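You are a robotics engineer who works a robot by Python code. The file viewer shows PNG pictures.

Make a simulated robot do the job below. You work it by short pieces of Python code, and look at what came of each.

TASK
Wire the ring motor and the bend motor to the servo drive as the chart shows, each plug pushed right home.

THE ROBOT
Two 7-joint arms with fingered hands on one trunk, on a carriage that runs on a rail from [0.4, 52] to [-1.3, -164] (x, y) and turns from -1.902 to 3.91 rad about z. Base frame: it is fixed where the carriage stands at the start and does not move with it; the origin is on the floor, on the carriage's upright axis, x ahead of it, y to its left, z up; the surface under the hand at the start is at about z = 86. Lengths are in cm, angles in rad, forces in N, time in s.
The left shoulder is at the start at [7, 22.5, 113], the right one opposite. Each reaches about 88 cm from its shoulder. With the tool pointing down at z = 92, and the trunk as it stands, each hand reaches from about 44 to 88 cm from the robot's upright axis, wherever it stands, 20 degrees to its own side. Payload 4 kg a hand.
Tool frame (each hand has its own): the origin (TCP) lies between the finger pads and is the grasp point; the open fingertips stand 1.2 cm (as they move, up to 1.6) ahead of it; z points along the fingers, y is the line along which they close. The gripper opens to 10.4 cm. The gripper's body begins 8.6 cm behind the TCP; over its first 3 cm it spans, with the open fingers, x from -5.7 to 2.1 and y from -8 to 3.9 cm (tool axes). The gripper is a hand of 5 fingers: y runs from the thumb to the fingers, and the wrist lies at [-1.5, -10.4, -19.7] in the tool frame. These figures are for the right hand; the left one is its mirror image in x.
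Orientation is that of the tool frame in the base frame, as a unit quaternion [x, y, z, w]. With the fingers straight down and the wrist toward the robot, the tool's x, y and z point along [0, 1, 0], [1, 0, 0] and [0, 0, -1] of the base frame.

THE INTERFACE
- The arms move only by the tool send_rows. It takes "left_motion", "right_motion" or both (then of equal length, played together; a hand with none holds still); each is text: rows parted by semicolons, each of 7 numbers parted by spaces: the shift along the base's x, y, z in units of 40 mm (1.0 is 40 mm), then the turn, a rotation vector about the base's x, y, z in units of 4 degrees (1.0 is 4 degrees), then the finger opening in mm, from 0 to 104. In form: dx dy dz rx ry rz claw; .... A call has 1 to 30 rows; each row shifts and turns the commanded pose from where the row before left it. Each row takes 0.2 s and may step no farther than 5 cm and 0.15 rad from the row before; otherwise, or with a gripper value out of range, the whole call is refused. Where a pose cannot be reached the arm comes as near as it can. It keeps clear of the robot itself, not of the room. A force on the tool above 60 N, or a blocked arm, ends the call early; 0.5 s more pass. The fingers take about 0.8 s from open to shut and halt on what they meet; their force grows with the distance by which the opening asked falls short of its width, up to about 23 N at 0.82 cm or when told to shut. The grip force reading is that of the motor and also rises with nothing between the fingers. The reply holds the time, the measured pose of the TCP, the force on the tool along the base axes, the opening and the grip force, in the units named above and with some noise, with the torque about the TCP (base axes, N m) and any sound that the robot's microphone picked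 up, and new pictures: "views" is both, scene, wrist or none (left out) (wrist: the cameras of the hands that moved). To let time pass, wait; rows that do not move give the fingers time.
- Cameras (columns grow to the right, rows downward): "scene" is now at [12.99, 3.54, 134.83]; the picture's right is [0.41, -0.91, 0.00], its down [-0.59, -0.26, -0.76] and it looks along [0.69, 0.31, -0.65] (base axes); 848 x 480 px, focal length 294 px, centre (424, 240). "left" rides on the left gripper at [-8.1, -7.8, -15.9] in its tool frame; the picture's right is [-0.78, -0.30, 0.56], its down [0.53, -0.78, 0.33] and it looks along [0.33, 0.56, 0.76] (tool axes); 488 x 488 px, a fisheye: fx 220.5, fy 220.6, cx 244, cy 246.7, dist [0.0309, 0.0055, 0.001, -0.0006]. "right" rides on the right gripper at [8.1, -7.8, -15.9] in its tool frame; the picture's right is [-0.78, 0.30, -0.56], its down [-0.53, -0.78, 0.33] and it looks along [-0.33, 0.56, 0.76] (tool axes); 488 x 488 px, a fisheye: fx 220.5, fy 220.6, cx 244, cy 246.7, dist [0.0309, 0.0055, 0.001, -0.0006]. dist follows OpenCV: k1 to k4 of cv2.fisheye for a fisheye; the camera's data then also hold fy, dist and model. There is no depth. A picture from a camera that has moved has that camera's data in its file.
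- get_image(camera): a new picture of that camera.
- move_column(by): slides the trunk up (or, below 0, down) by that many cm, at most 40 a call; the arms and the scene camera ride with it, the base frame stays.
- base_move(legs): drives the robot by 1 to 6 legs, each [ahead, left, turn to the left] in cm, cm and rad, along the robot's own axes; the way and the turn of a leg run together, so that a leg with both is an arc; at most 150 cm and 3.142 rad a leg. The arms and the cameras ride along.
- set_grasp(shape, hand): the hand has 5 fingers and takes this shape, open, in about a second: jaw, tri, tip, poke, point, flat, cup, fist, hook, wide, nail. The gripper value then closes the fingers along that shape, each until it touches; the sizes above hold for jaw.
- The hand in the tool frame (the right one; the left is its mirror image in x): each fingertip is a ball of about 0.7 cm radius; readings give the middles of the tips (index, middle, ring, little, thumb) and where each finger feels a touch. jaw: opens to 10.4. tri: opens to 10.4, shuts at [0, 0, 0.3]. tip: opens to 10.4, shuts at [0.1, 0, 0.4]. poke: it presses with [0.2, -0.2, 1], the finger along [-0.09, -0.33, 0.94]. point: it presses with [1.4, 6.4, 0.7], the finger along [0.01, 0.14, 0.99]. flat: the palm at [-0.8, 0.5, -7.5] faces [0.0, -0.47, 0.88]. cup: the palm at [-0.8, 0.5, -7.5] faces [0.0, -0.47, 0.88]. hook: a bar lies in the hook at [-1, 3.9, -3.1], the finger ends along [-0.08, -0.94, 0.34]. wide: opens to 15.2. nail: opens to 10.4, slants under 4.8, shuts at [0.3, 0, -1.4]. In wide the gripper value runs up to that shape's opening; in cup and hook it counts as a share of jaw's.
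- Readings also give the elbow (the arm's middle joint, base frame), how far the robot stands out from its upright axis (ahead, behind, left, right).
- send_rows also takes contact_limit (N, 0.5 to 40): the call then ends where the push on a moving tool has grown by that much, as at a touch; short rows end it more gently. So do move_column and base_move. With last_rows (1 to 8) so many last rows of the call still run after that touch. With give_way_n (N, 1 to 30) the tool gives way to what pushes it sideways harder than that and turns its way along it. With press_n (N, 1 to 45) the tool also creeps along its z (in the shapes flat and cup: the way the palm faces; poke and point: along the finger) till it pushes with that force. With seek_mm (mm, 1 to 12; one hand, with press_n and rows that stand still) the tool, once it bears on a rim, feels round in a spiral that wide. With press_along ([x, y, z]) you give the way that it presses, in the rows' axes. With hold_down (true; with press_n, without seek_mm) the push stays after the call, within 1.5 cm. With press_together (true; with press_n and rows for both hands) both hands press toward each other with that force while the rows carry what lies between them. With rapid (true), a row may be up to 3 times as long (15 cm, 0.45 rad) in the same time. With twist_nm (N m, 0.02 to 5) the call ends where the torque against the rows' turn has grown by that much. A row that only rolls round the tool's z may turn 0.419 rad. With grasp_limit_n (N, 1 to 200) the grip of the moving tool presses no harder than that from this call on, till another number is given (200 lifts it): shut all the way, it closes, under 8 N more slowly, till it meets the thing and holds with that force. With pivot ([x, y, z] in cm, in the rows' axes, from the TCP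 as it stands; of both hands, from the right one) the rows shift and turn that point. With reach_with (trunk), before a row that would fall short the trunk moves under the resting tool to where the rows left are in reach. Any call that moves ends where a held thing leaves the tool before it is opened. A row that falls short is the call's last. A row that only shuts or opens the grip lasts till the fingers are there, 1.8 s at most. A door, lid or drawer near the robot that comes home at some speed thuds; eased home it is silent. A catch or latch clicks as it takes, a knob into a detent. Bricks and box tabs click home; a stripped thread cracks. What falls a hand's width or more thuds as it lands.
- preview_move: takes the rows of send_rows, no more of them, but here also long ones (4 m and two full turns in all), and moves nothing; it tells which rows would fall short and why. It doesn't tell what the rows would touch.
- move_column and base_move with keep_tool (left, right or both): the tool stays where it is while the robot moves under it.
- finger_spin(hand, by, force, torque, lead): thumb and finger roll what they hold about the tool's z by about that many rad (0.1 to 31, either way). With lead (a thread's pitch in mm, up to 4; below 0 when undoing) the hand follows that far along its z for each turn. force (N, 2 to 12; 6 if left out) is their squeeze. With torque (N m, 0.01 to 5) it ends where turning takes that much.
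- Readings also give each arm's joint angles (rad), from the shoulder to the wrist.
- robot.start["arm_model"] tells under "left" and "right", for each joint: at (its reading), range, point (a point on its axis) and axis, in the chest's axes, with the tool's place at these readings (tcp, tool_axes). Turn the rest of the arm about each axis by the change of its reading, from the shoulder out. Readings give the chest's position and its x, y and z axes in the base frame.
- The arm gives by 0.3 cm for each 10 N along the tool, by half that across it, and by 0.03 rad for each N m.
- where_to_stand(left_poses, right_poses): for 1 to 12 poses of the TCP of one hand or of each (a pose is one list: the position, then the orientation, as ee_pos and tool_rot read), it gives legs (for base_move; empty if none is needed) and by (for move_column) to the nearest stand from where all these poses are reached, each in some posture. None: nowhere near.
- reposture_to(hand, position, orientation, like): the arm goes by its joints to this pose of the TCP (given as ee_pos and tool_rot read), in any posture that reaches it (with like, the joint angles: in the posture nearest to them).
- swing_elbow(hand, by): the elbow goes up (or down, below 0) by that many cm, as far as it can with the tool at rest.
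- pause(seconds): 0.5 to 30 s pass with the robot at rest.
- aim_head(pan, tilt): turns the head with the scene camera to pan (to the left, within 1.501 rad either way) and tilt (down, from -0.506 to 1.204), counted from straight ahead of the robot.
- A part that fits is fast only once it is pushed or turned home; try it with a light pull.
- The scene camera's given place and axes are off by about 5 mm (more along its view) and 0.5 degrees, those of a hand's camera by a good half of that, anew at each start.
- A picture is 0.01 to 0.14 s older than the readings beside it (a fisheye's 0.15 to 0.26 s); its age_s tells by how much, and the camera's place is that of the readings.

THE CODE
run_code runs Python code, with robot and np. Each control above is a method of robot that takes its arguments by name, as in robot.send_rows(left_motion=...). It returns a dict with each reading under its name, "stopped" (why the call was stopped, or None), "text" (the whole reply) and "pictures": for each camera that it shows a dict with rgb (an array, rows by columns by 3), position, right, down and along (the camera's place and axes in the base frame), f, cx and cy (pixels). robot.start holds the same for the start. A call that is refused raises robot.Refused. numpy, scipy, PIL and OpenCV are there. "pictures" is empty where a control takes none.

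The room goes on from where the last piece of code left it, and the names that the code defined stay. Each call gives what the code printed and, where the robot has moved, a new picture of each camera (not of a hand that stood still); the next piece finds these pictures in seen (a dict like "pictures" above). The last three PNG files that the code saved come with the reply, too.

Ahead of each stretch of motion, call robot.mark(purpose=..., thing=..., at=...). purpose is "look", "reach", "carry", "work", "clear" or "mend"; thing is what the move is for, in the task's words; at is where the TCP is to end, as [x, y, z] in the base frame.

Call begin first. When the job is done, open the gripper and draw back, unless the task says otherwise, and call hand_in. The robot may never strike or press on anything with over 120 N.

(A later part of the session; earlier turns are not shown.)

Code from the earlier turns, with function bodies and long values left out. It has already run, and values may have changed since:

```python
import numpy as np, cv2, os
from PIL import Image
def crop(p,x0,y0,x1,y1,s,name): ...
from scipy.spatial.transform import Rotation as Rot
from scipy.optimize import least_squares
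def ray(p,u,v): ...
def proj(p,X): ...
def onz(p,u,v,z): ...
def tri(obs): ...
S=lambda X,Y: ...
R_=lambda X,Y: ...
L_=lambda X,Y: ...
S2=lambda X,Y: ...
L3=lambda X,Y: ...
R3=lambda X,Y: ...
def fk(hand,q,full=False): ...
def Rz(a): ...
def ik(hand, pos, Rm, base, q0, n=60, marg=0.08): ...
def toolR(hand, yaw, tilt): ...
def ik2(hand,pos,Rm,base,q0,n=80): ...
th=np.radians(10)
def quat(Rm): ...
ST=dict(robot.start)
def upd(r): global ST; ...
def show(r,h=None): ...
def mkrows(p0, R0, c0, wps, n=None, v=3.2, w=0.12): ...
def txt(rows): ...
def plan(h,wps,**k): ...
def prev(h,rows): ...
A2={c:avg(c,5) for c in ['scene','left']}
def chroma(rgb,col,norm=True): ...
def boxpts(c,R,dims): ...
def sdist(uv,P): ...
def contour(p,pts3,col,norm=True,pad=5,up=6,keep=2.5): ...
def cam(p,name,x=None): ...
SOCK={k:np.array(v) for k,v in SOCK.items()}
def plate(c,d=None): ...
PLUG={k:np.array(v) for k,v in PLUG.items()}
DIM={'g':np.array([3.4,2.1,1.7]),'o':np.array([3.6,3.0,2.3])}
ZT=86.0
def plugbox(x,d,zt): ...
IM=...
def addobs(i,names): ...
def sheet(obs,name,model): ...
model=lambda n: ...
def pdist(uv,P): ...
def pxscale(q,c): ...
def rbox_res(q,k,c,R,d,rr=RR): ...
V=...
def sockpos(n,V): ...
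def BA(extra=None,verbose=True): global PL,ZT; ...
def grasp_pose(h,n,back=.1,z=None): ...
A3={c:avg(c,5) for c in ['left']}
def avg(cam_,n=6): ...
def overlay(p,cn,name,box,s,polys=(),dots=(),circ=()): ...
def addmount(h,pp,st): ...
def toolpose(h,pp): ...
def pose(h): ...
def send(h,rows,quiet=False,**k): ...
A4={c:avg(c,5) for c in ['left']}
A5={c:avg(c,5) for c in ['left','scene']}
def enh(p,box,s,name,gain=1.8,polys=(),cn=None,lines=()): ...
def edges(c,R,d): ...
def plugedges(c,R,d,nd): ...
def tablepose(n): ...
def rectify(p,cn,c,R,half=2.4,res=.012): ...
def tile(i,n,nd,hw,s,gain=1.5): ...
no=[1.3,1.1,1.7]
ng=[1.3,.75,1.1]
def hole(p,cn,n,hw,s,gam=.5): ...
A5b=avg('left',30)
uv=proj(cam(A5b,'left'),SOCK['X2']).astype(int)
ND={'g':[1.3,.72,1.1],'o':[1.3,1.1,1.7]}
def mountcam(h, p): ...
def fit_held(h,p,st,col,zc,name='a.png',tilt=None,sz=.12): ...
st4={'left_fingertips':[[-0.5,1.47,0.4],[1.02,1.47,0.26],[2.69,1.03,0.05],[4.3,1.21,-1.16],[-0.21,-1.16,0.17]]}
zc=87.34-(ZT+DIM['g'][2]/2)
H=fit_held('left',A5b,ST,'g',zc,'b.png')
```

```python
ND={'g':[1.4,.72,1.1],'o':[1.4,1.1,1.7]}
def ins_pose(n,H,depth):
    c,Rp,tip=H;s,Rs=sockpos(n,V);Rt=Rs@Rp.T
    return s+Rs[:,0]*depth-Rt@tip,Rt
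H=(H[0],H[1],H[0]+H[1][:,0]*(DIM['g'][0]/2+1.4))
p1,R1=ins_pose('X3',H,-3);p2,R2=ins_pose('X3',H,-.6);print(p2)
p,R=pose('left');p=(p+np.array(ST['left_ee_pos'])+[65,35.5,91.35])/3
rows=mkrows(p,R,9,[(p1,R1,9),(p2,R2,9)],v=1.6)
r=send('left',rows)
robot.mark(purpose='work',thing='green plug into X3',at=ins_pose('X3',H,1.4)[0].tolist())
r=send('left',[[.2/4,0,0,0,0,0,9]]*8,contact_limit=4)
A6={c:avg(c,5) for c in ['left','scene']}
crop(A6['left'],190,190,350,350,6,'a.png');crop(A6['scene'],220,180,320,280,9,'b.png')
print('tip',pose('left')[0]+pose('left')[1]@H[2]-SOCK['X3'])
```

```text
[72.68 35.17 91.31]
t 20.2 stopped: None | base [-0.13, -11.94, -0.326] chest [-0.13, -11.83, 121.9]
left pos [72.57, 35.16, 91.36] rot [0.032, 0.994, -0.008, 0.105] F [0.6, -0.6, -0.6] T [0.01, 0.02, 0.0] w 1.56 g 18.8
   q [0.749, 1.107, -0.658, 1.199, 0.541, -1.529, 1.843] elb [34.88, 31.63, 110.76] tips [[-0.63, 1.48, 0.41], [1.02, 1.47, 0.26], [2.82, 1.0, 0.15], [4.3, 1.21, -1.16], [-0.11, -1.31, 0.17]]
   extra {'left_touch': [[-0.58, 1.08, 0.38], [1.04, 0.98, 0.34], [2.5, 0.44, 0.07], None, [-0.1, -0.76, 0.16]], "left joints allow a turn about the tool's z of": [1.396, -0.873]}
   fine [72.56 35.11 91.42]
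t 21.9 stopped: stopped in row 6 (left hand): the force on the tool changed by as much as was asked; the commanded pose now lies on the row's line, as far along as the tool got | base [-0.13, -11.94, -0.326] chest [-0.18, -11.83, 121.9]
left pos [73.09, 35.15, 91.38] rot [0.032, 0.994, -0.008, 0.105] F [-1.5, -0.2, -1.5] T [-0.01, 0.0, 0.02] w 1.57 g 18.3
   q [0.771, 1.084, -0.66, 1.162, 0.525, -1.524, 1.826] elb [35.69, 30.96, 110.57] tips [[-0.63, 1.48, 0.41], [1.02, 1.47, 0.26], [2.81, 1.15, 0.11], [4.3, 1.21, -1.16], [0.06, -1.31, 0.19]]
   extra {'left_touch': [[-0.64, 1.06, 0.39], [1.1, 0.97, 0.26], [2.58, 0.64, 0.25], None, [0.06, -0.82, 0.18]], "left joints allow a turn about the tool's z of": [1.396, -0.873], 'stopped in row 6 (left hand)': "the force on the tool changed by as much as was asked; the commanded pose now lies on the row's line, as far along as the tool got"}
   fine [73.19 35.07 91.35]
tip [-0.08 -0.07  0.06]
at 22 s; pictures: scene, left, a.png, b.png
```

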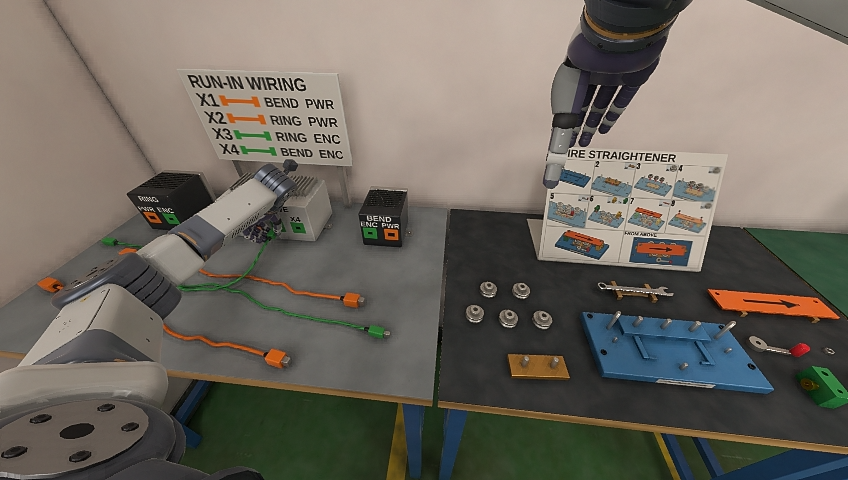

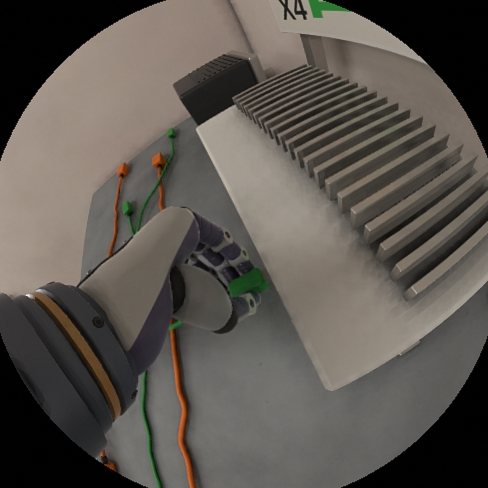

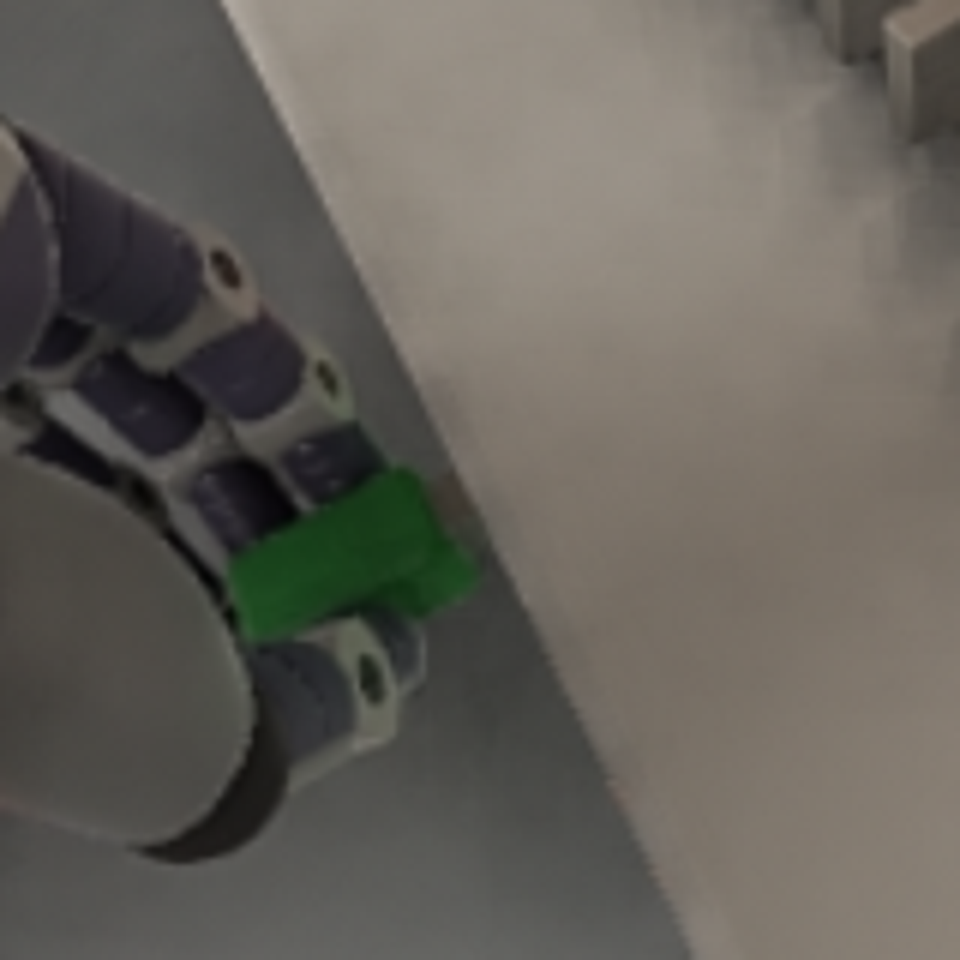

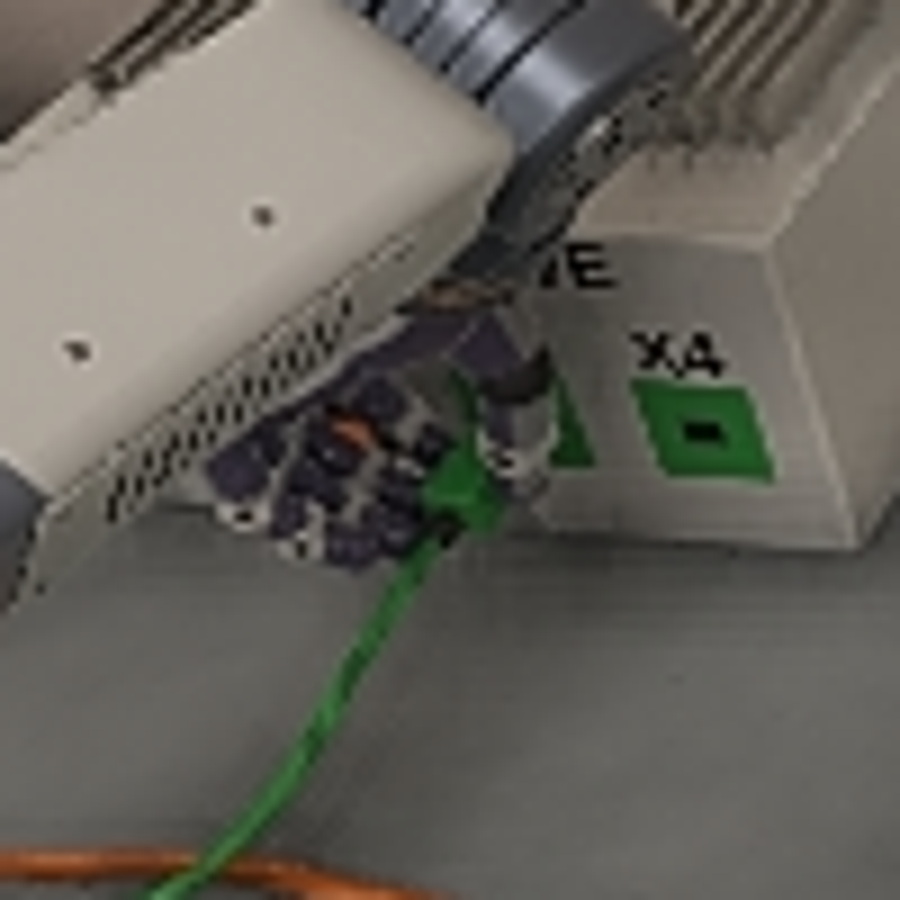

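```python
r=send('left',[[0,0,0,0,0,0,9]]*5,press_n=14,seek_mm=3,press_along=[1,-0.007,0])
print(r['text'])
A7={c:avg(c,5) for c in ['left','scene']}
crop(A7['left'],190,190,350,350,6,'a.png');crop(A7['scene'],220,180,320,280,9,'b.png')
print('tip',pose('left')[0]+pose('left')[1]@H[2]-SOCK['X3'])
```

```text
t 39.0 stopped: None | base [-0.13, -11.94, -0.326] chest [-0.28, -11.95, 121.78]
left pos [73.5, 35.04, 91.27] rot [0.027, 0.995, -0.005, 0.097] F [-14.5, -1.3, -1.0] T [0.01, 0.03, 0.05] w 1.49 g 16.6
   q [0.791, 1.045, -0.646, 1.114, 0.49, -1.532, 1.798] elb [36.14, 30.1, 110.03] tips [[-0.68, 1.36, 0.46], [1.13, 1.35, 0.33], [2.81, 1.09, -0.02], [4.3, 1.21, -1.16], [0.15, -1.28, 0.18]]
   extra {'left_mean force': [-4.94, -0.22, -0.31], 'left_touch': [[-0.7, 1.01, 0.32], [1.06, 0.94, 0.34], [2.8, 0.46, 0.25], None, [0.15, -0.83, 0.15]], 'right_mean force': [0.0, -0.01, -0.01], "left joints allow a turn about the tool's z of": [1.396, -0.698], 'the left tool went since the first touch': [0.36, -0.17, -0.25]}
   fine [73.67 34.91 91.21]
clock: 39.0
left_ee_pos: [73.5, 35.04, 91.27]
left_tool_rot: [0.027, 0.995, -0.005, 0.097]
left_ft_force: [-14.5, -1.3, -1.0]
left_mean force: [-4.94, -0.22, -0.31]
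left_torque: [0.01, 0.03, 0.05]
left_width: 1.49
left_grip_force: 16.6
left_shape: jaw
left_fingertips: [[-0.68, 1.36, 0.46], [1.13, 1.35, 0.33], [2.81, 1.09, -0.02], [4.3, 1.21, -1.16], [0.15, -1.28, 0.18]]
left_touch: [[-0.7, 1.01, 0.32], [1.06, 0.94, 0.34], [2.8, 0.46, 0.25], -, [0.15, -0.83, 0.15]]
left_joint angles: [0.791, 1.045, -0.646, 1.114, 0.49, -1.532, 1.798]
left_elbow: [36.14, 30.1, 110.03]
right_ee_pos: [46.87, -24.83, 128.72]
right_tool_rot: [0.812, 0.583, 0.001, 0.002]
right_ft_force: [0.0, 0.5, -0.1]
right_mean force: [0.0, -0.01, -0.01]
right_torque: [-0.01, 0.02, 0.03]
right_width: 10.36
right_grip_force: 0.1
right_shape: jaw
right_fingertips: [[0.6, 5.84, 0.37], [-1.08, 5.88, 0.4], [-2.85, 5.86, 0.01], [-4.32, 5.78, -1.87], [0.01, -5.95, 0.19]]
right_joint angles: [2.03, 0.236, -1.276, 1.653, -1.737, 1.831, -1.773]
right_elbow: [25.51, -50.7, 136.99]
left joints allow a turn about the tool's z of: [1.396, -0.698]
the left tool went since the first touch: [0.36, -0.17, -0.25]
trunk travel left (down, up): [-71.3, 22.7]
robot x, y, heading: [-0.13, -11.94, -0.326]
stands out: [66.3, 38.8, 85.5, 169.4]
chest position: [-0.28, -11.95, 121.78]
chest axes: [[0.9476, -0.3194, 0.0018], [0.3194, 0.9476, 0.0008], [-0.002, -0.0001, 1.0]]
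head pan, tilt: [0.417, 0.707]
tip [ 0.39 -0.22 -0.12]
at 39 s; pictures: scene, left, a.png, b.png
```

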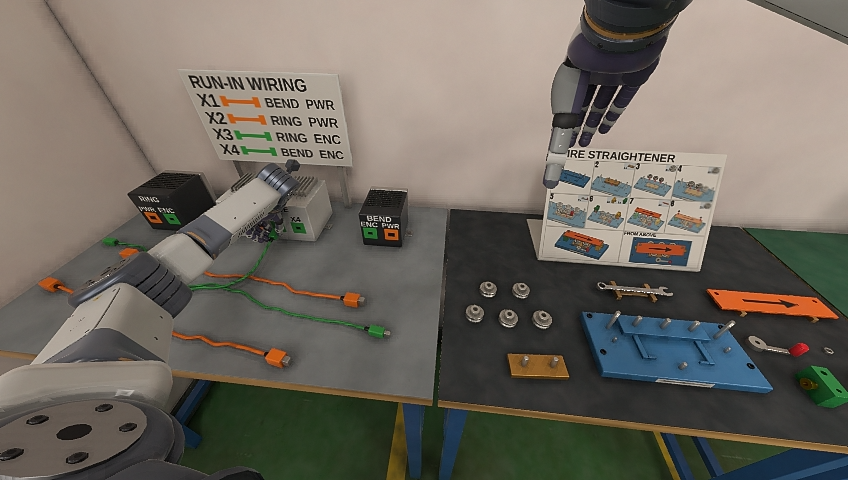

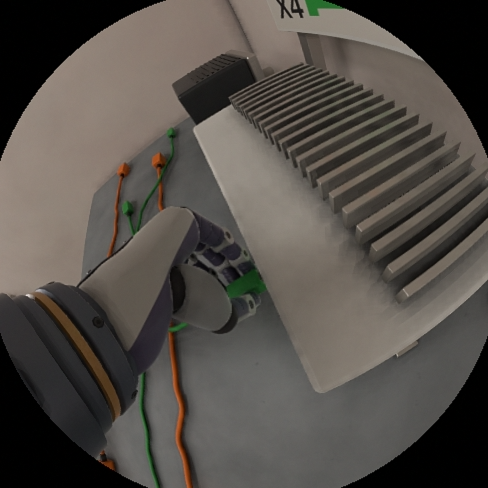

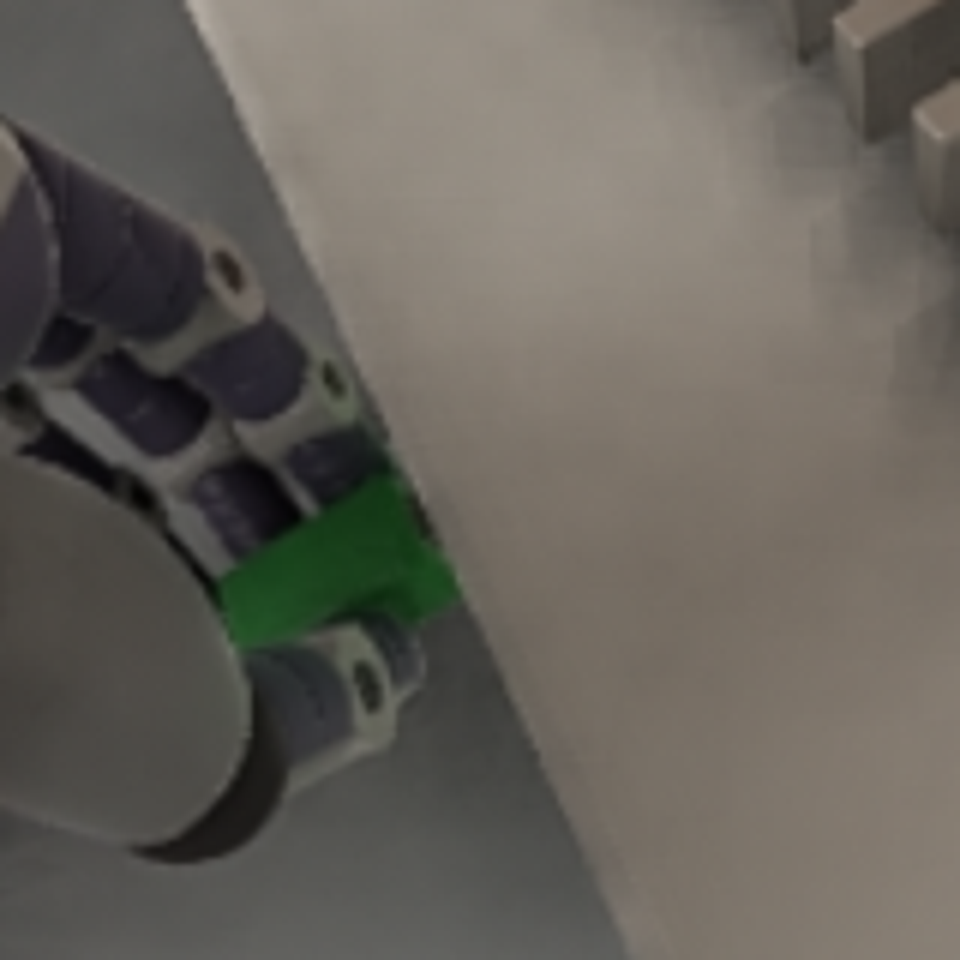

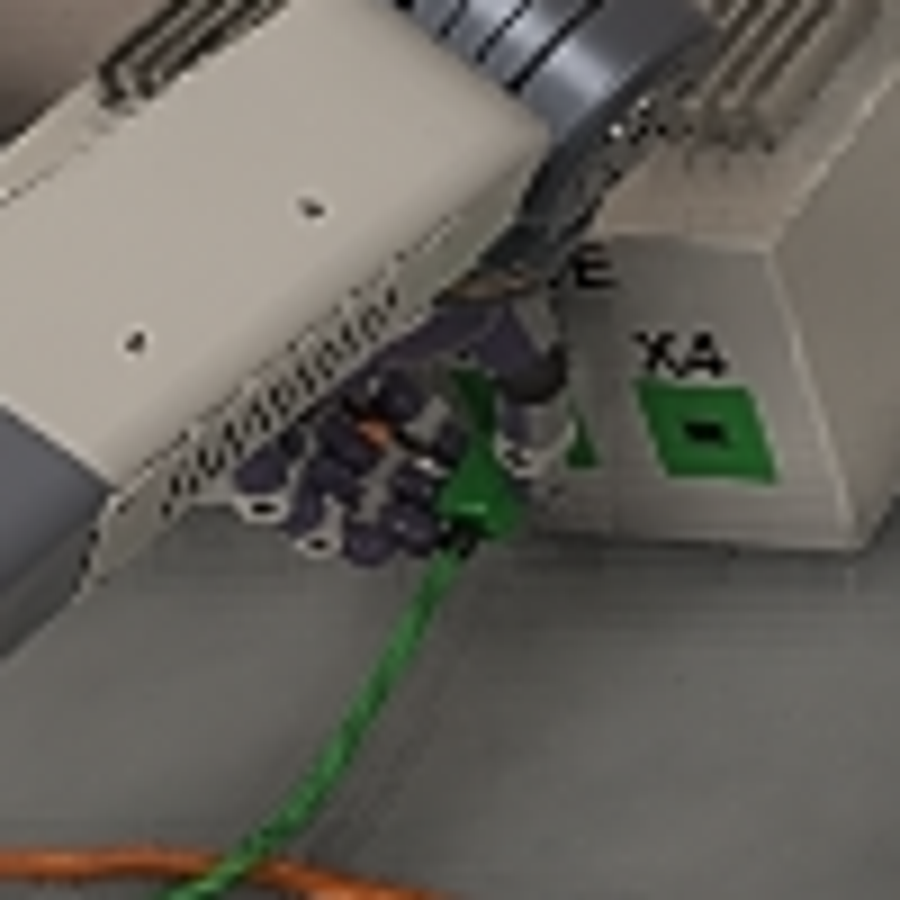

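```python
st6={'left_fingertips':[[-0.63,1.48,0.41],[1.02,1.47,0.26],[2.81,1.15,0.11],[4.3,1.21,-1.16],[0.06,-1.31,0.19]]}
for nm,A,st in[('a.png',A6,st6),('b.png',A7,ST)]:
    c,Rp,tip=fit_held('left',A['left'],st,'g',zc,nm)
    tp,tR=toolpose('left',A['left']);print('tip rel socket',tp+tR@tip-SOCK['X3'],'plug rpy',Rot.from_matrix(tR@Rp).as_euler('xyz',degrees=True))
    A['plug']=(tp+tR@c,tR@Rp)
Image.fromarray(np.vstack([enh(A['scene'],(255,215,300,250),16,None,1.8,cn='scene',lines=plugedges(*A['plug'],DIM['g'],ND['g'])+[(plate(SOCK['X4'])[i],plate(SOCK['X4'])[j]) for i,j in[(0,1),(1,3),(3,2),(2,0)]]) for A in(A6,A7)])).save('c.png')
```

```text
offset [ 0.08  0.15  0.06 -4.42 -0.95  2.62 -0.06] +- [0.03 0.05 0.1  3.76 2.33 1.46 0.12] cost 23.0 77
centre (level axes) [ 0.18  0.23 -0.64] tip [ 3.19  0.37 -0.6 ] roll,pitch,yaw [-4.42 -0.95  2.62]
tip rel socket [-0.13 -0.09  0.16] plug rpy [-5.01 -2.82 -0.92]
offset [-0.22  0.11  0.04 -9.07 -0.93  6.68 -0.07] +- [0.03 0.05 0.1  4.52 2.4  1.65 0.11] cost 25.6 73
centre (level axes) [-0.12  0.15 -0.66] tip [ 2.87  0.5  -0.64] roll,pitch,yaw [-9.07 -0.93  6.68]
tip rel socket [ 0.03 -0.09 -0.08] plug rpy [-9.54 -1.59  3.46]
at 39 s; pictures: a.png, b.png, c.png
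```

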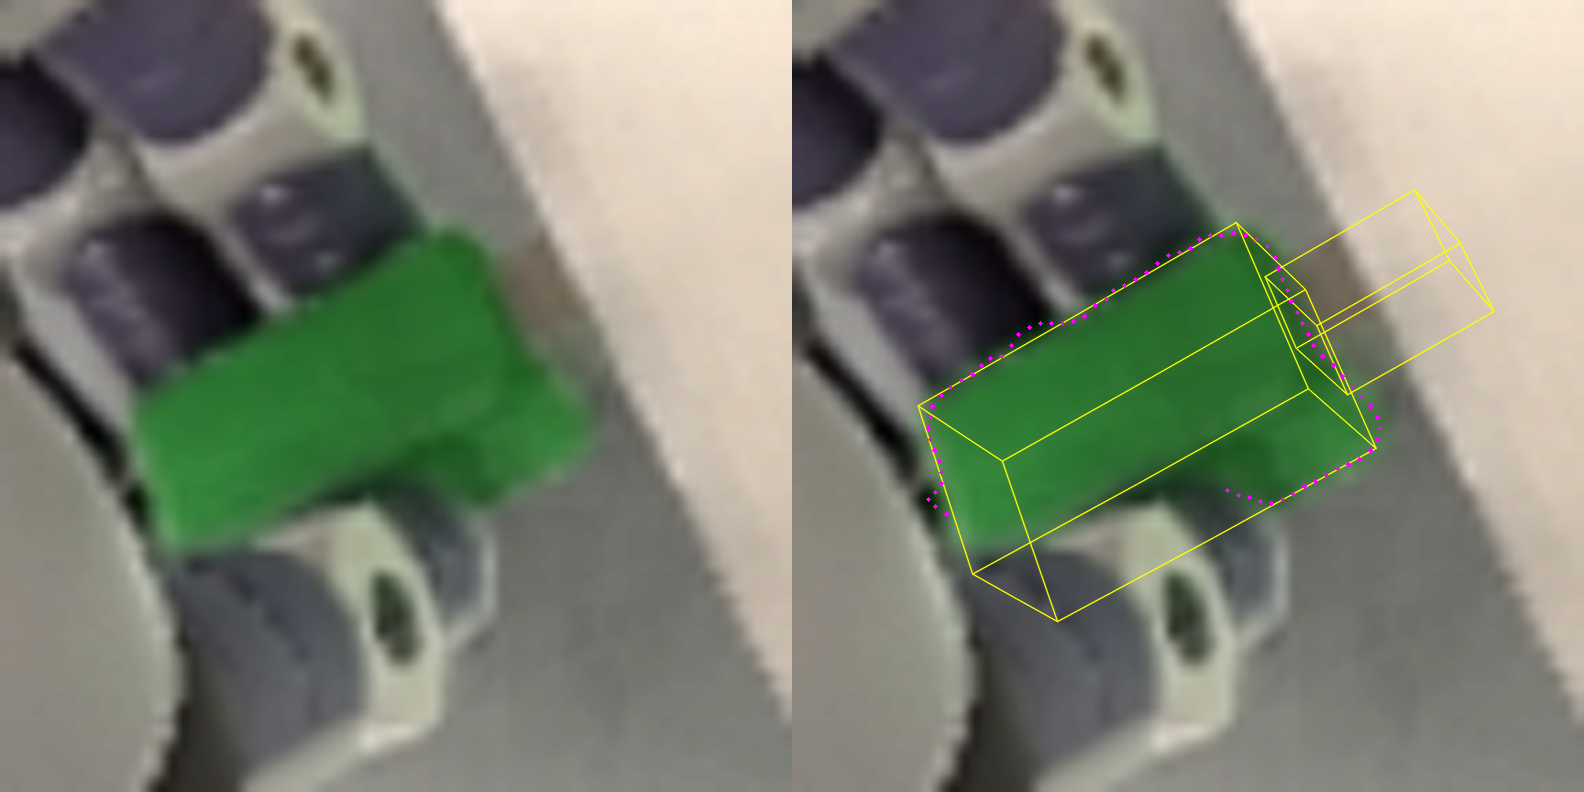

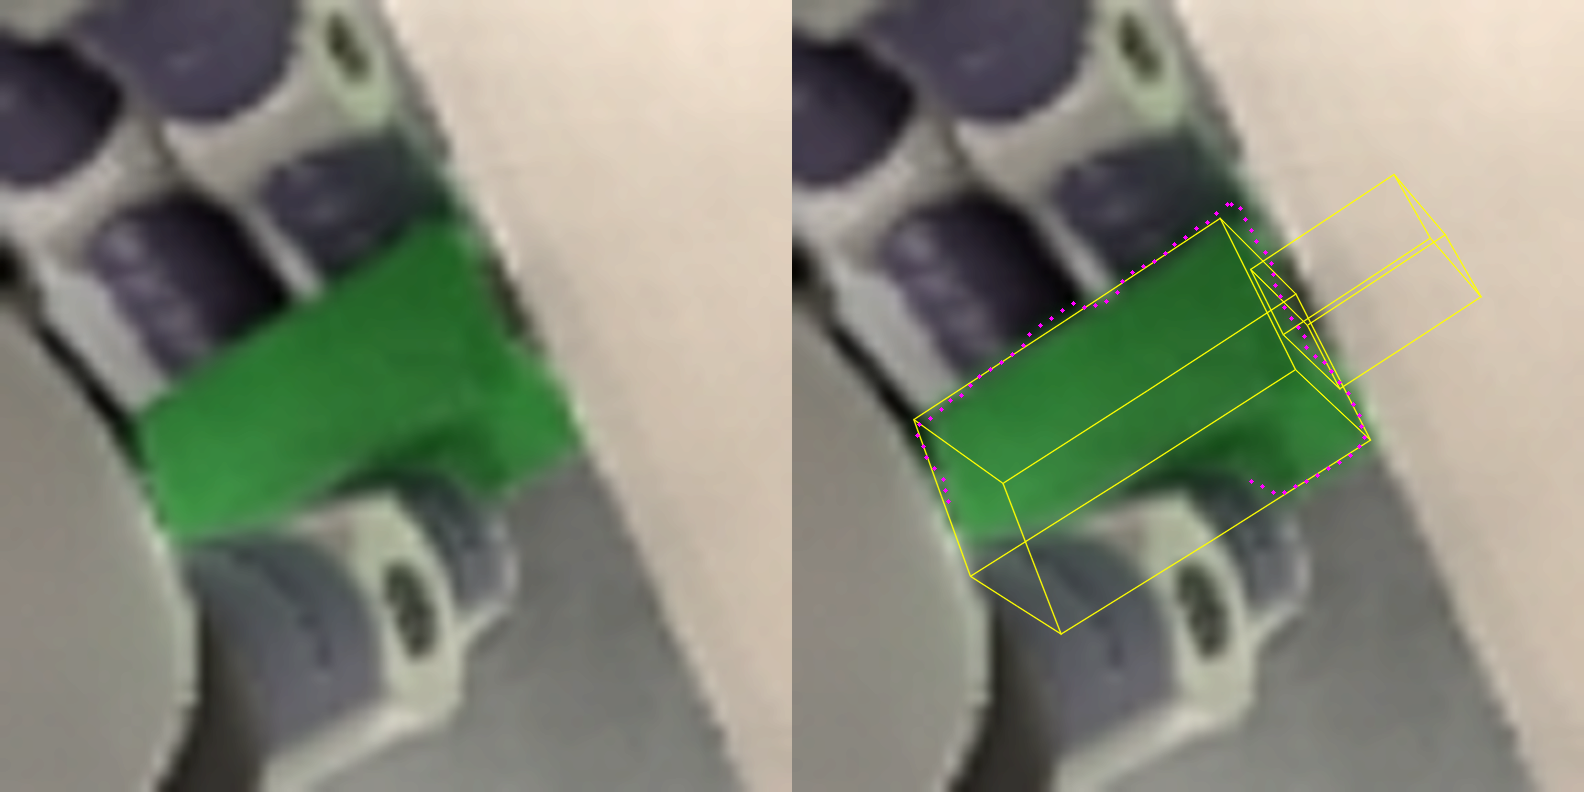

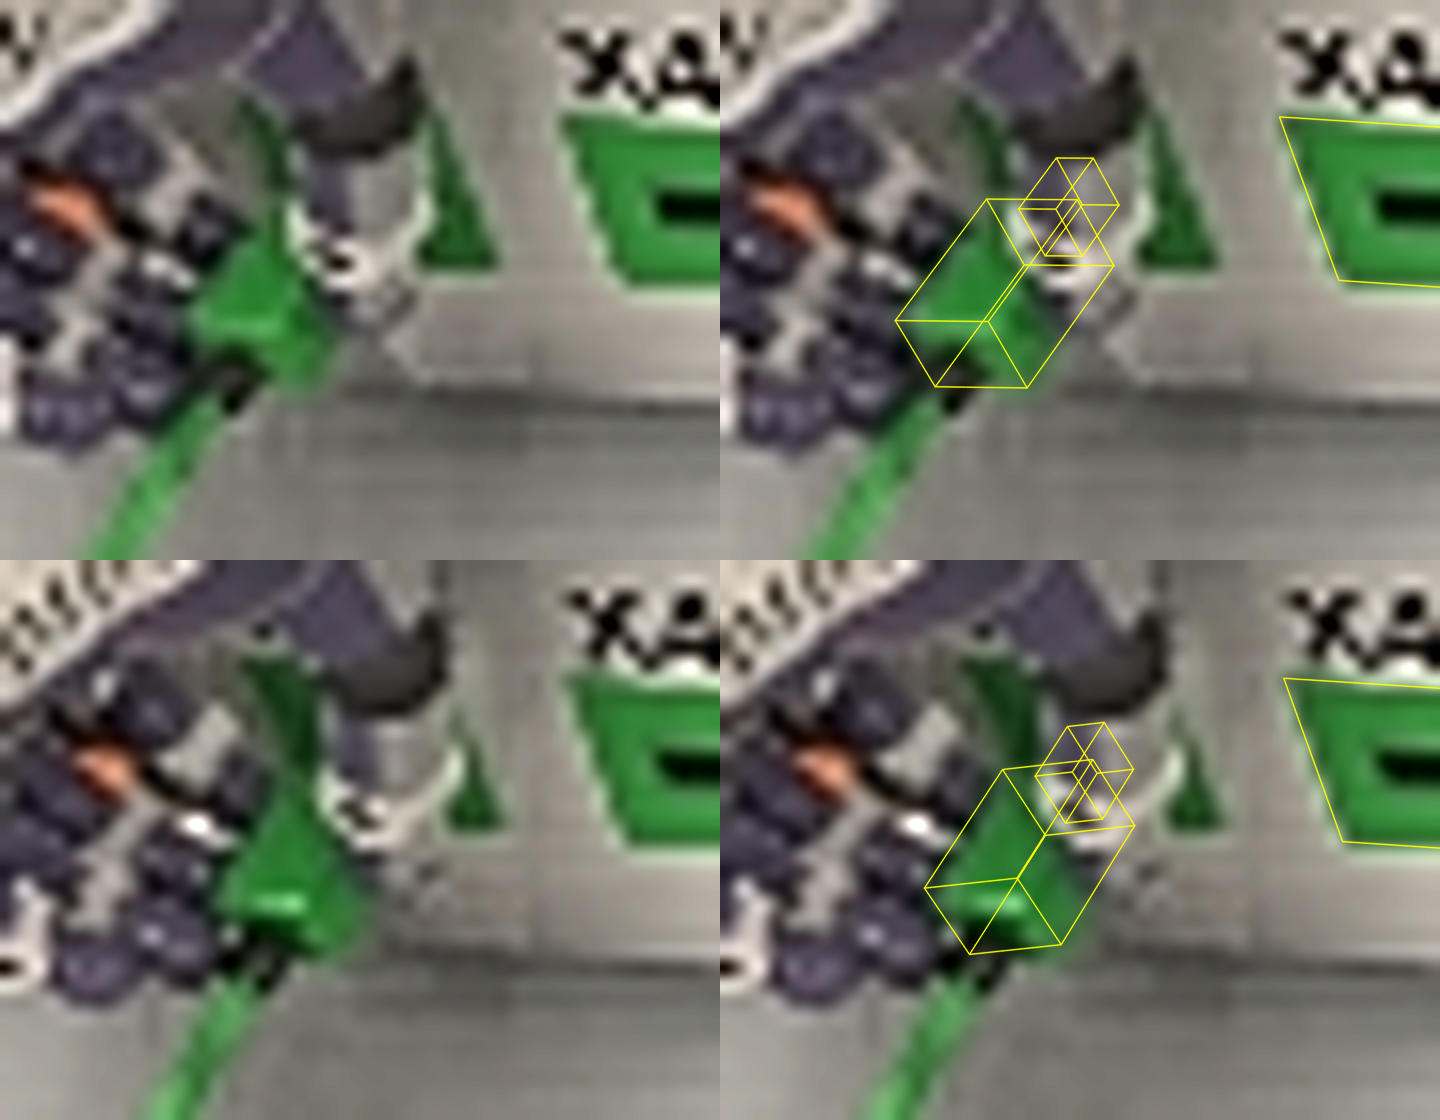

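```python
def ftavg(h,n=6):
    F=[];T=[];P=[];Q=[]
    for _ in range(n):
        r=upd(robot.pause(seconds=.5));F.append(r.get(h+'_mean force',r[h+'_ft_force']));T.append(r[h+'_torque']);P.append(r[h+'_ee_pos']);Q.append(r[h+'_tool_rot'])
    return np.mean(F,0),np.mean(T,0),np.mean(P,0),np.std(T,0),np.std(P,0),np.array(F)
out=ftavg('left',8)
for o in out:print(np.round(o,4).tolist())
F,T,Pm=out[:3];rx=SOCK['X3'][0]-Pm[0]
rz=(T[1]*100+rx*F[2])/F[0];ry=(rx*F[1]-T[2]*100)/F[0]
print('contact rel socket',Pm+[rx,ry,rz]-SOCK['X3'])
```

```text
[-13.2225, 0.1388, -1.6412]
[0.0162, 0.01, 0.005]
[73.5038, 35.0225, 91.245]
[0.0206, 0.0324, 0.0229]
[0.0099, 0.0083, 0.01]
[[-13.77, -0.24, -1.21], [-12.78, -0.7, -1.12], [-13.72, -0.57, -1.13], [-13.09, 0.94, -2.01], [-13.26, 0.75, -1.82], [-13.39, 0.47, -1.89], [-12.97, 0.28, -2.18], [-12.8, 0.18, -1.77]]
contact rel socket [ 0.   -0.3   0.84]
at 43 s; pictures: scene
```

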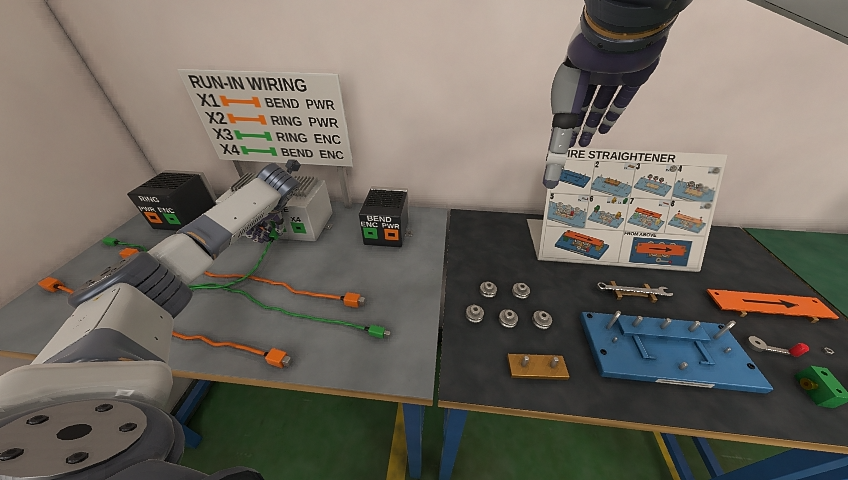

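```python
robot.mark(purpose='mend',thing='green plug, missed X3',at=[71.5,35.1,91.1])
r=send('left',[[-.5/4,0,0,0,0,0,9],[-.9/4,0,0,0,0,0,9],[-.7/4,0,0,0,0,0,9],[0,0,0,0,0,0,9],[0,0,0,0,0,0,9],[0,0,0,0,0,0,9]])
A8={c:avg(c,10) for c in ['left','scene']}
c,Rp,tip=fit_held('left',A8['left'],ST,'g',zc,'a.png')
tp,tR=toolpose('left',A8['left']);print('tip rel socket',tp+tR@tip-SOCK['X3'],'plug rpy',Rot.from_matrix(tR@Rp).as_euler('xyz',degrees=True))
A8['plug']=(tp+tR@c,tR@Rp);A5['plug']=(toolpose('left',A5b)[0]+toolpose('left',A5b)[1]@H[0],toolpose('left',A5b)[1]@H[1])
Image.fromarray(np.vstack([enh(A['scene'],b,16,None,1.8,cn='scene',lines=plugedges(*A['plug'],DIM['g'],ND['g'])+[(plate(SOCK['X4'])[i],plate(SOCK['X4'])[j]) for i,j in[(0,1),(1,3),(3,2),(2,0)]]) for A,b in((A5,(235,235,280,270)),(A8,(255,215,300,250)))])).save('c.png')
Image.fromarray(np.vstack([np.hstack([enh(A,(222,255,292,310),11,None) for A in(A4['left'],A5b)]),np.hstack([enh(A,(222,255,292,310),11,None) for A in(A6['left'],A8['left'])])])).save('b.png')
```

```text
t 44.7 stopped: None | base [-0.13, -11.94, -0.326] chest [-0.04, -11.88, 121.64]
left pos [72.04, 34.99, 91.23] rot [0.03, 0.994, -0.006, 0.101] F [-0.8, 0.4, 0.1] T [0.04, -0.04, 0.05] w 1.51 g 16.8
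   q [0.716, 1.103, -0.62, 1.225, 0.527, -1.552, 1.847] elb [34.66, 31.76, 110.61] tips [[-0.54, 1.7, 0.38], [1.08, 1.31, 0.31], [2.66, 0.85, -0.05], [4.3, 1.21, -1.16], [-0.29, -1.19, 0.09]]
   extra {'left_mean force': [-0.2, -0.05, -0.34], 'left_touch': [[-0.74, 1.23, 0.42], [1.02, 0.84, 0.28], None, None, [-0.3, -0.67, 0.21]], 'right_mean force': [-0.07, 0.13, 0.15], "left joints allow a turn about the tool's z of": [1.396, -1.047]}
   fine [72.07 34.83 91.24]
offset [ 0.11  0.03  0.03 -3.35 -2.76 15.72  0.08] +- [0.03 0.05 0.1  4.63 2.3  1.58 0.15] cost 29.3 66
centre (level axes) [ 0.21  0.19 -0.66] tip [ 3.11  1.01 -0.55] roll,pitch,yaw [-3.35 -2.76 15.72]
tip rel socket [-1.29  0.32  0.06] plug rpy [-4.5  -3.7  12.44]
at 45 s; pictures: scene, left, a.png, c.png, b.png
```

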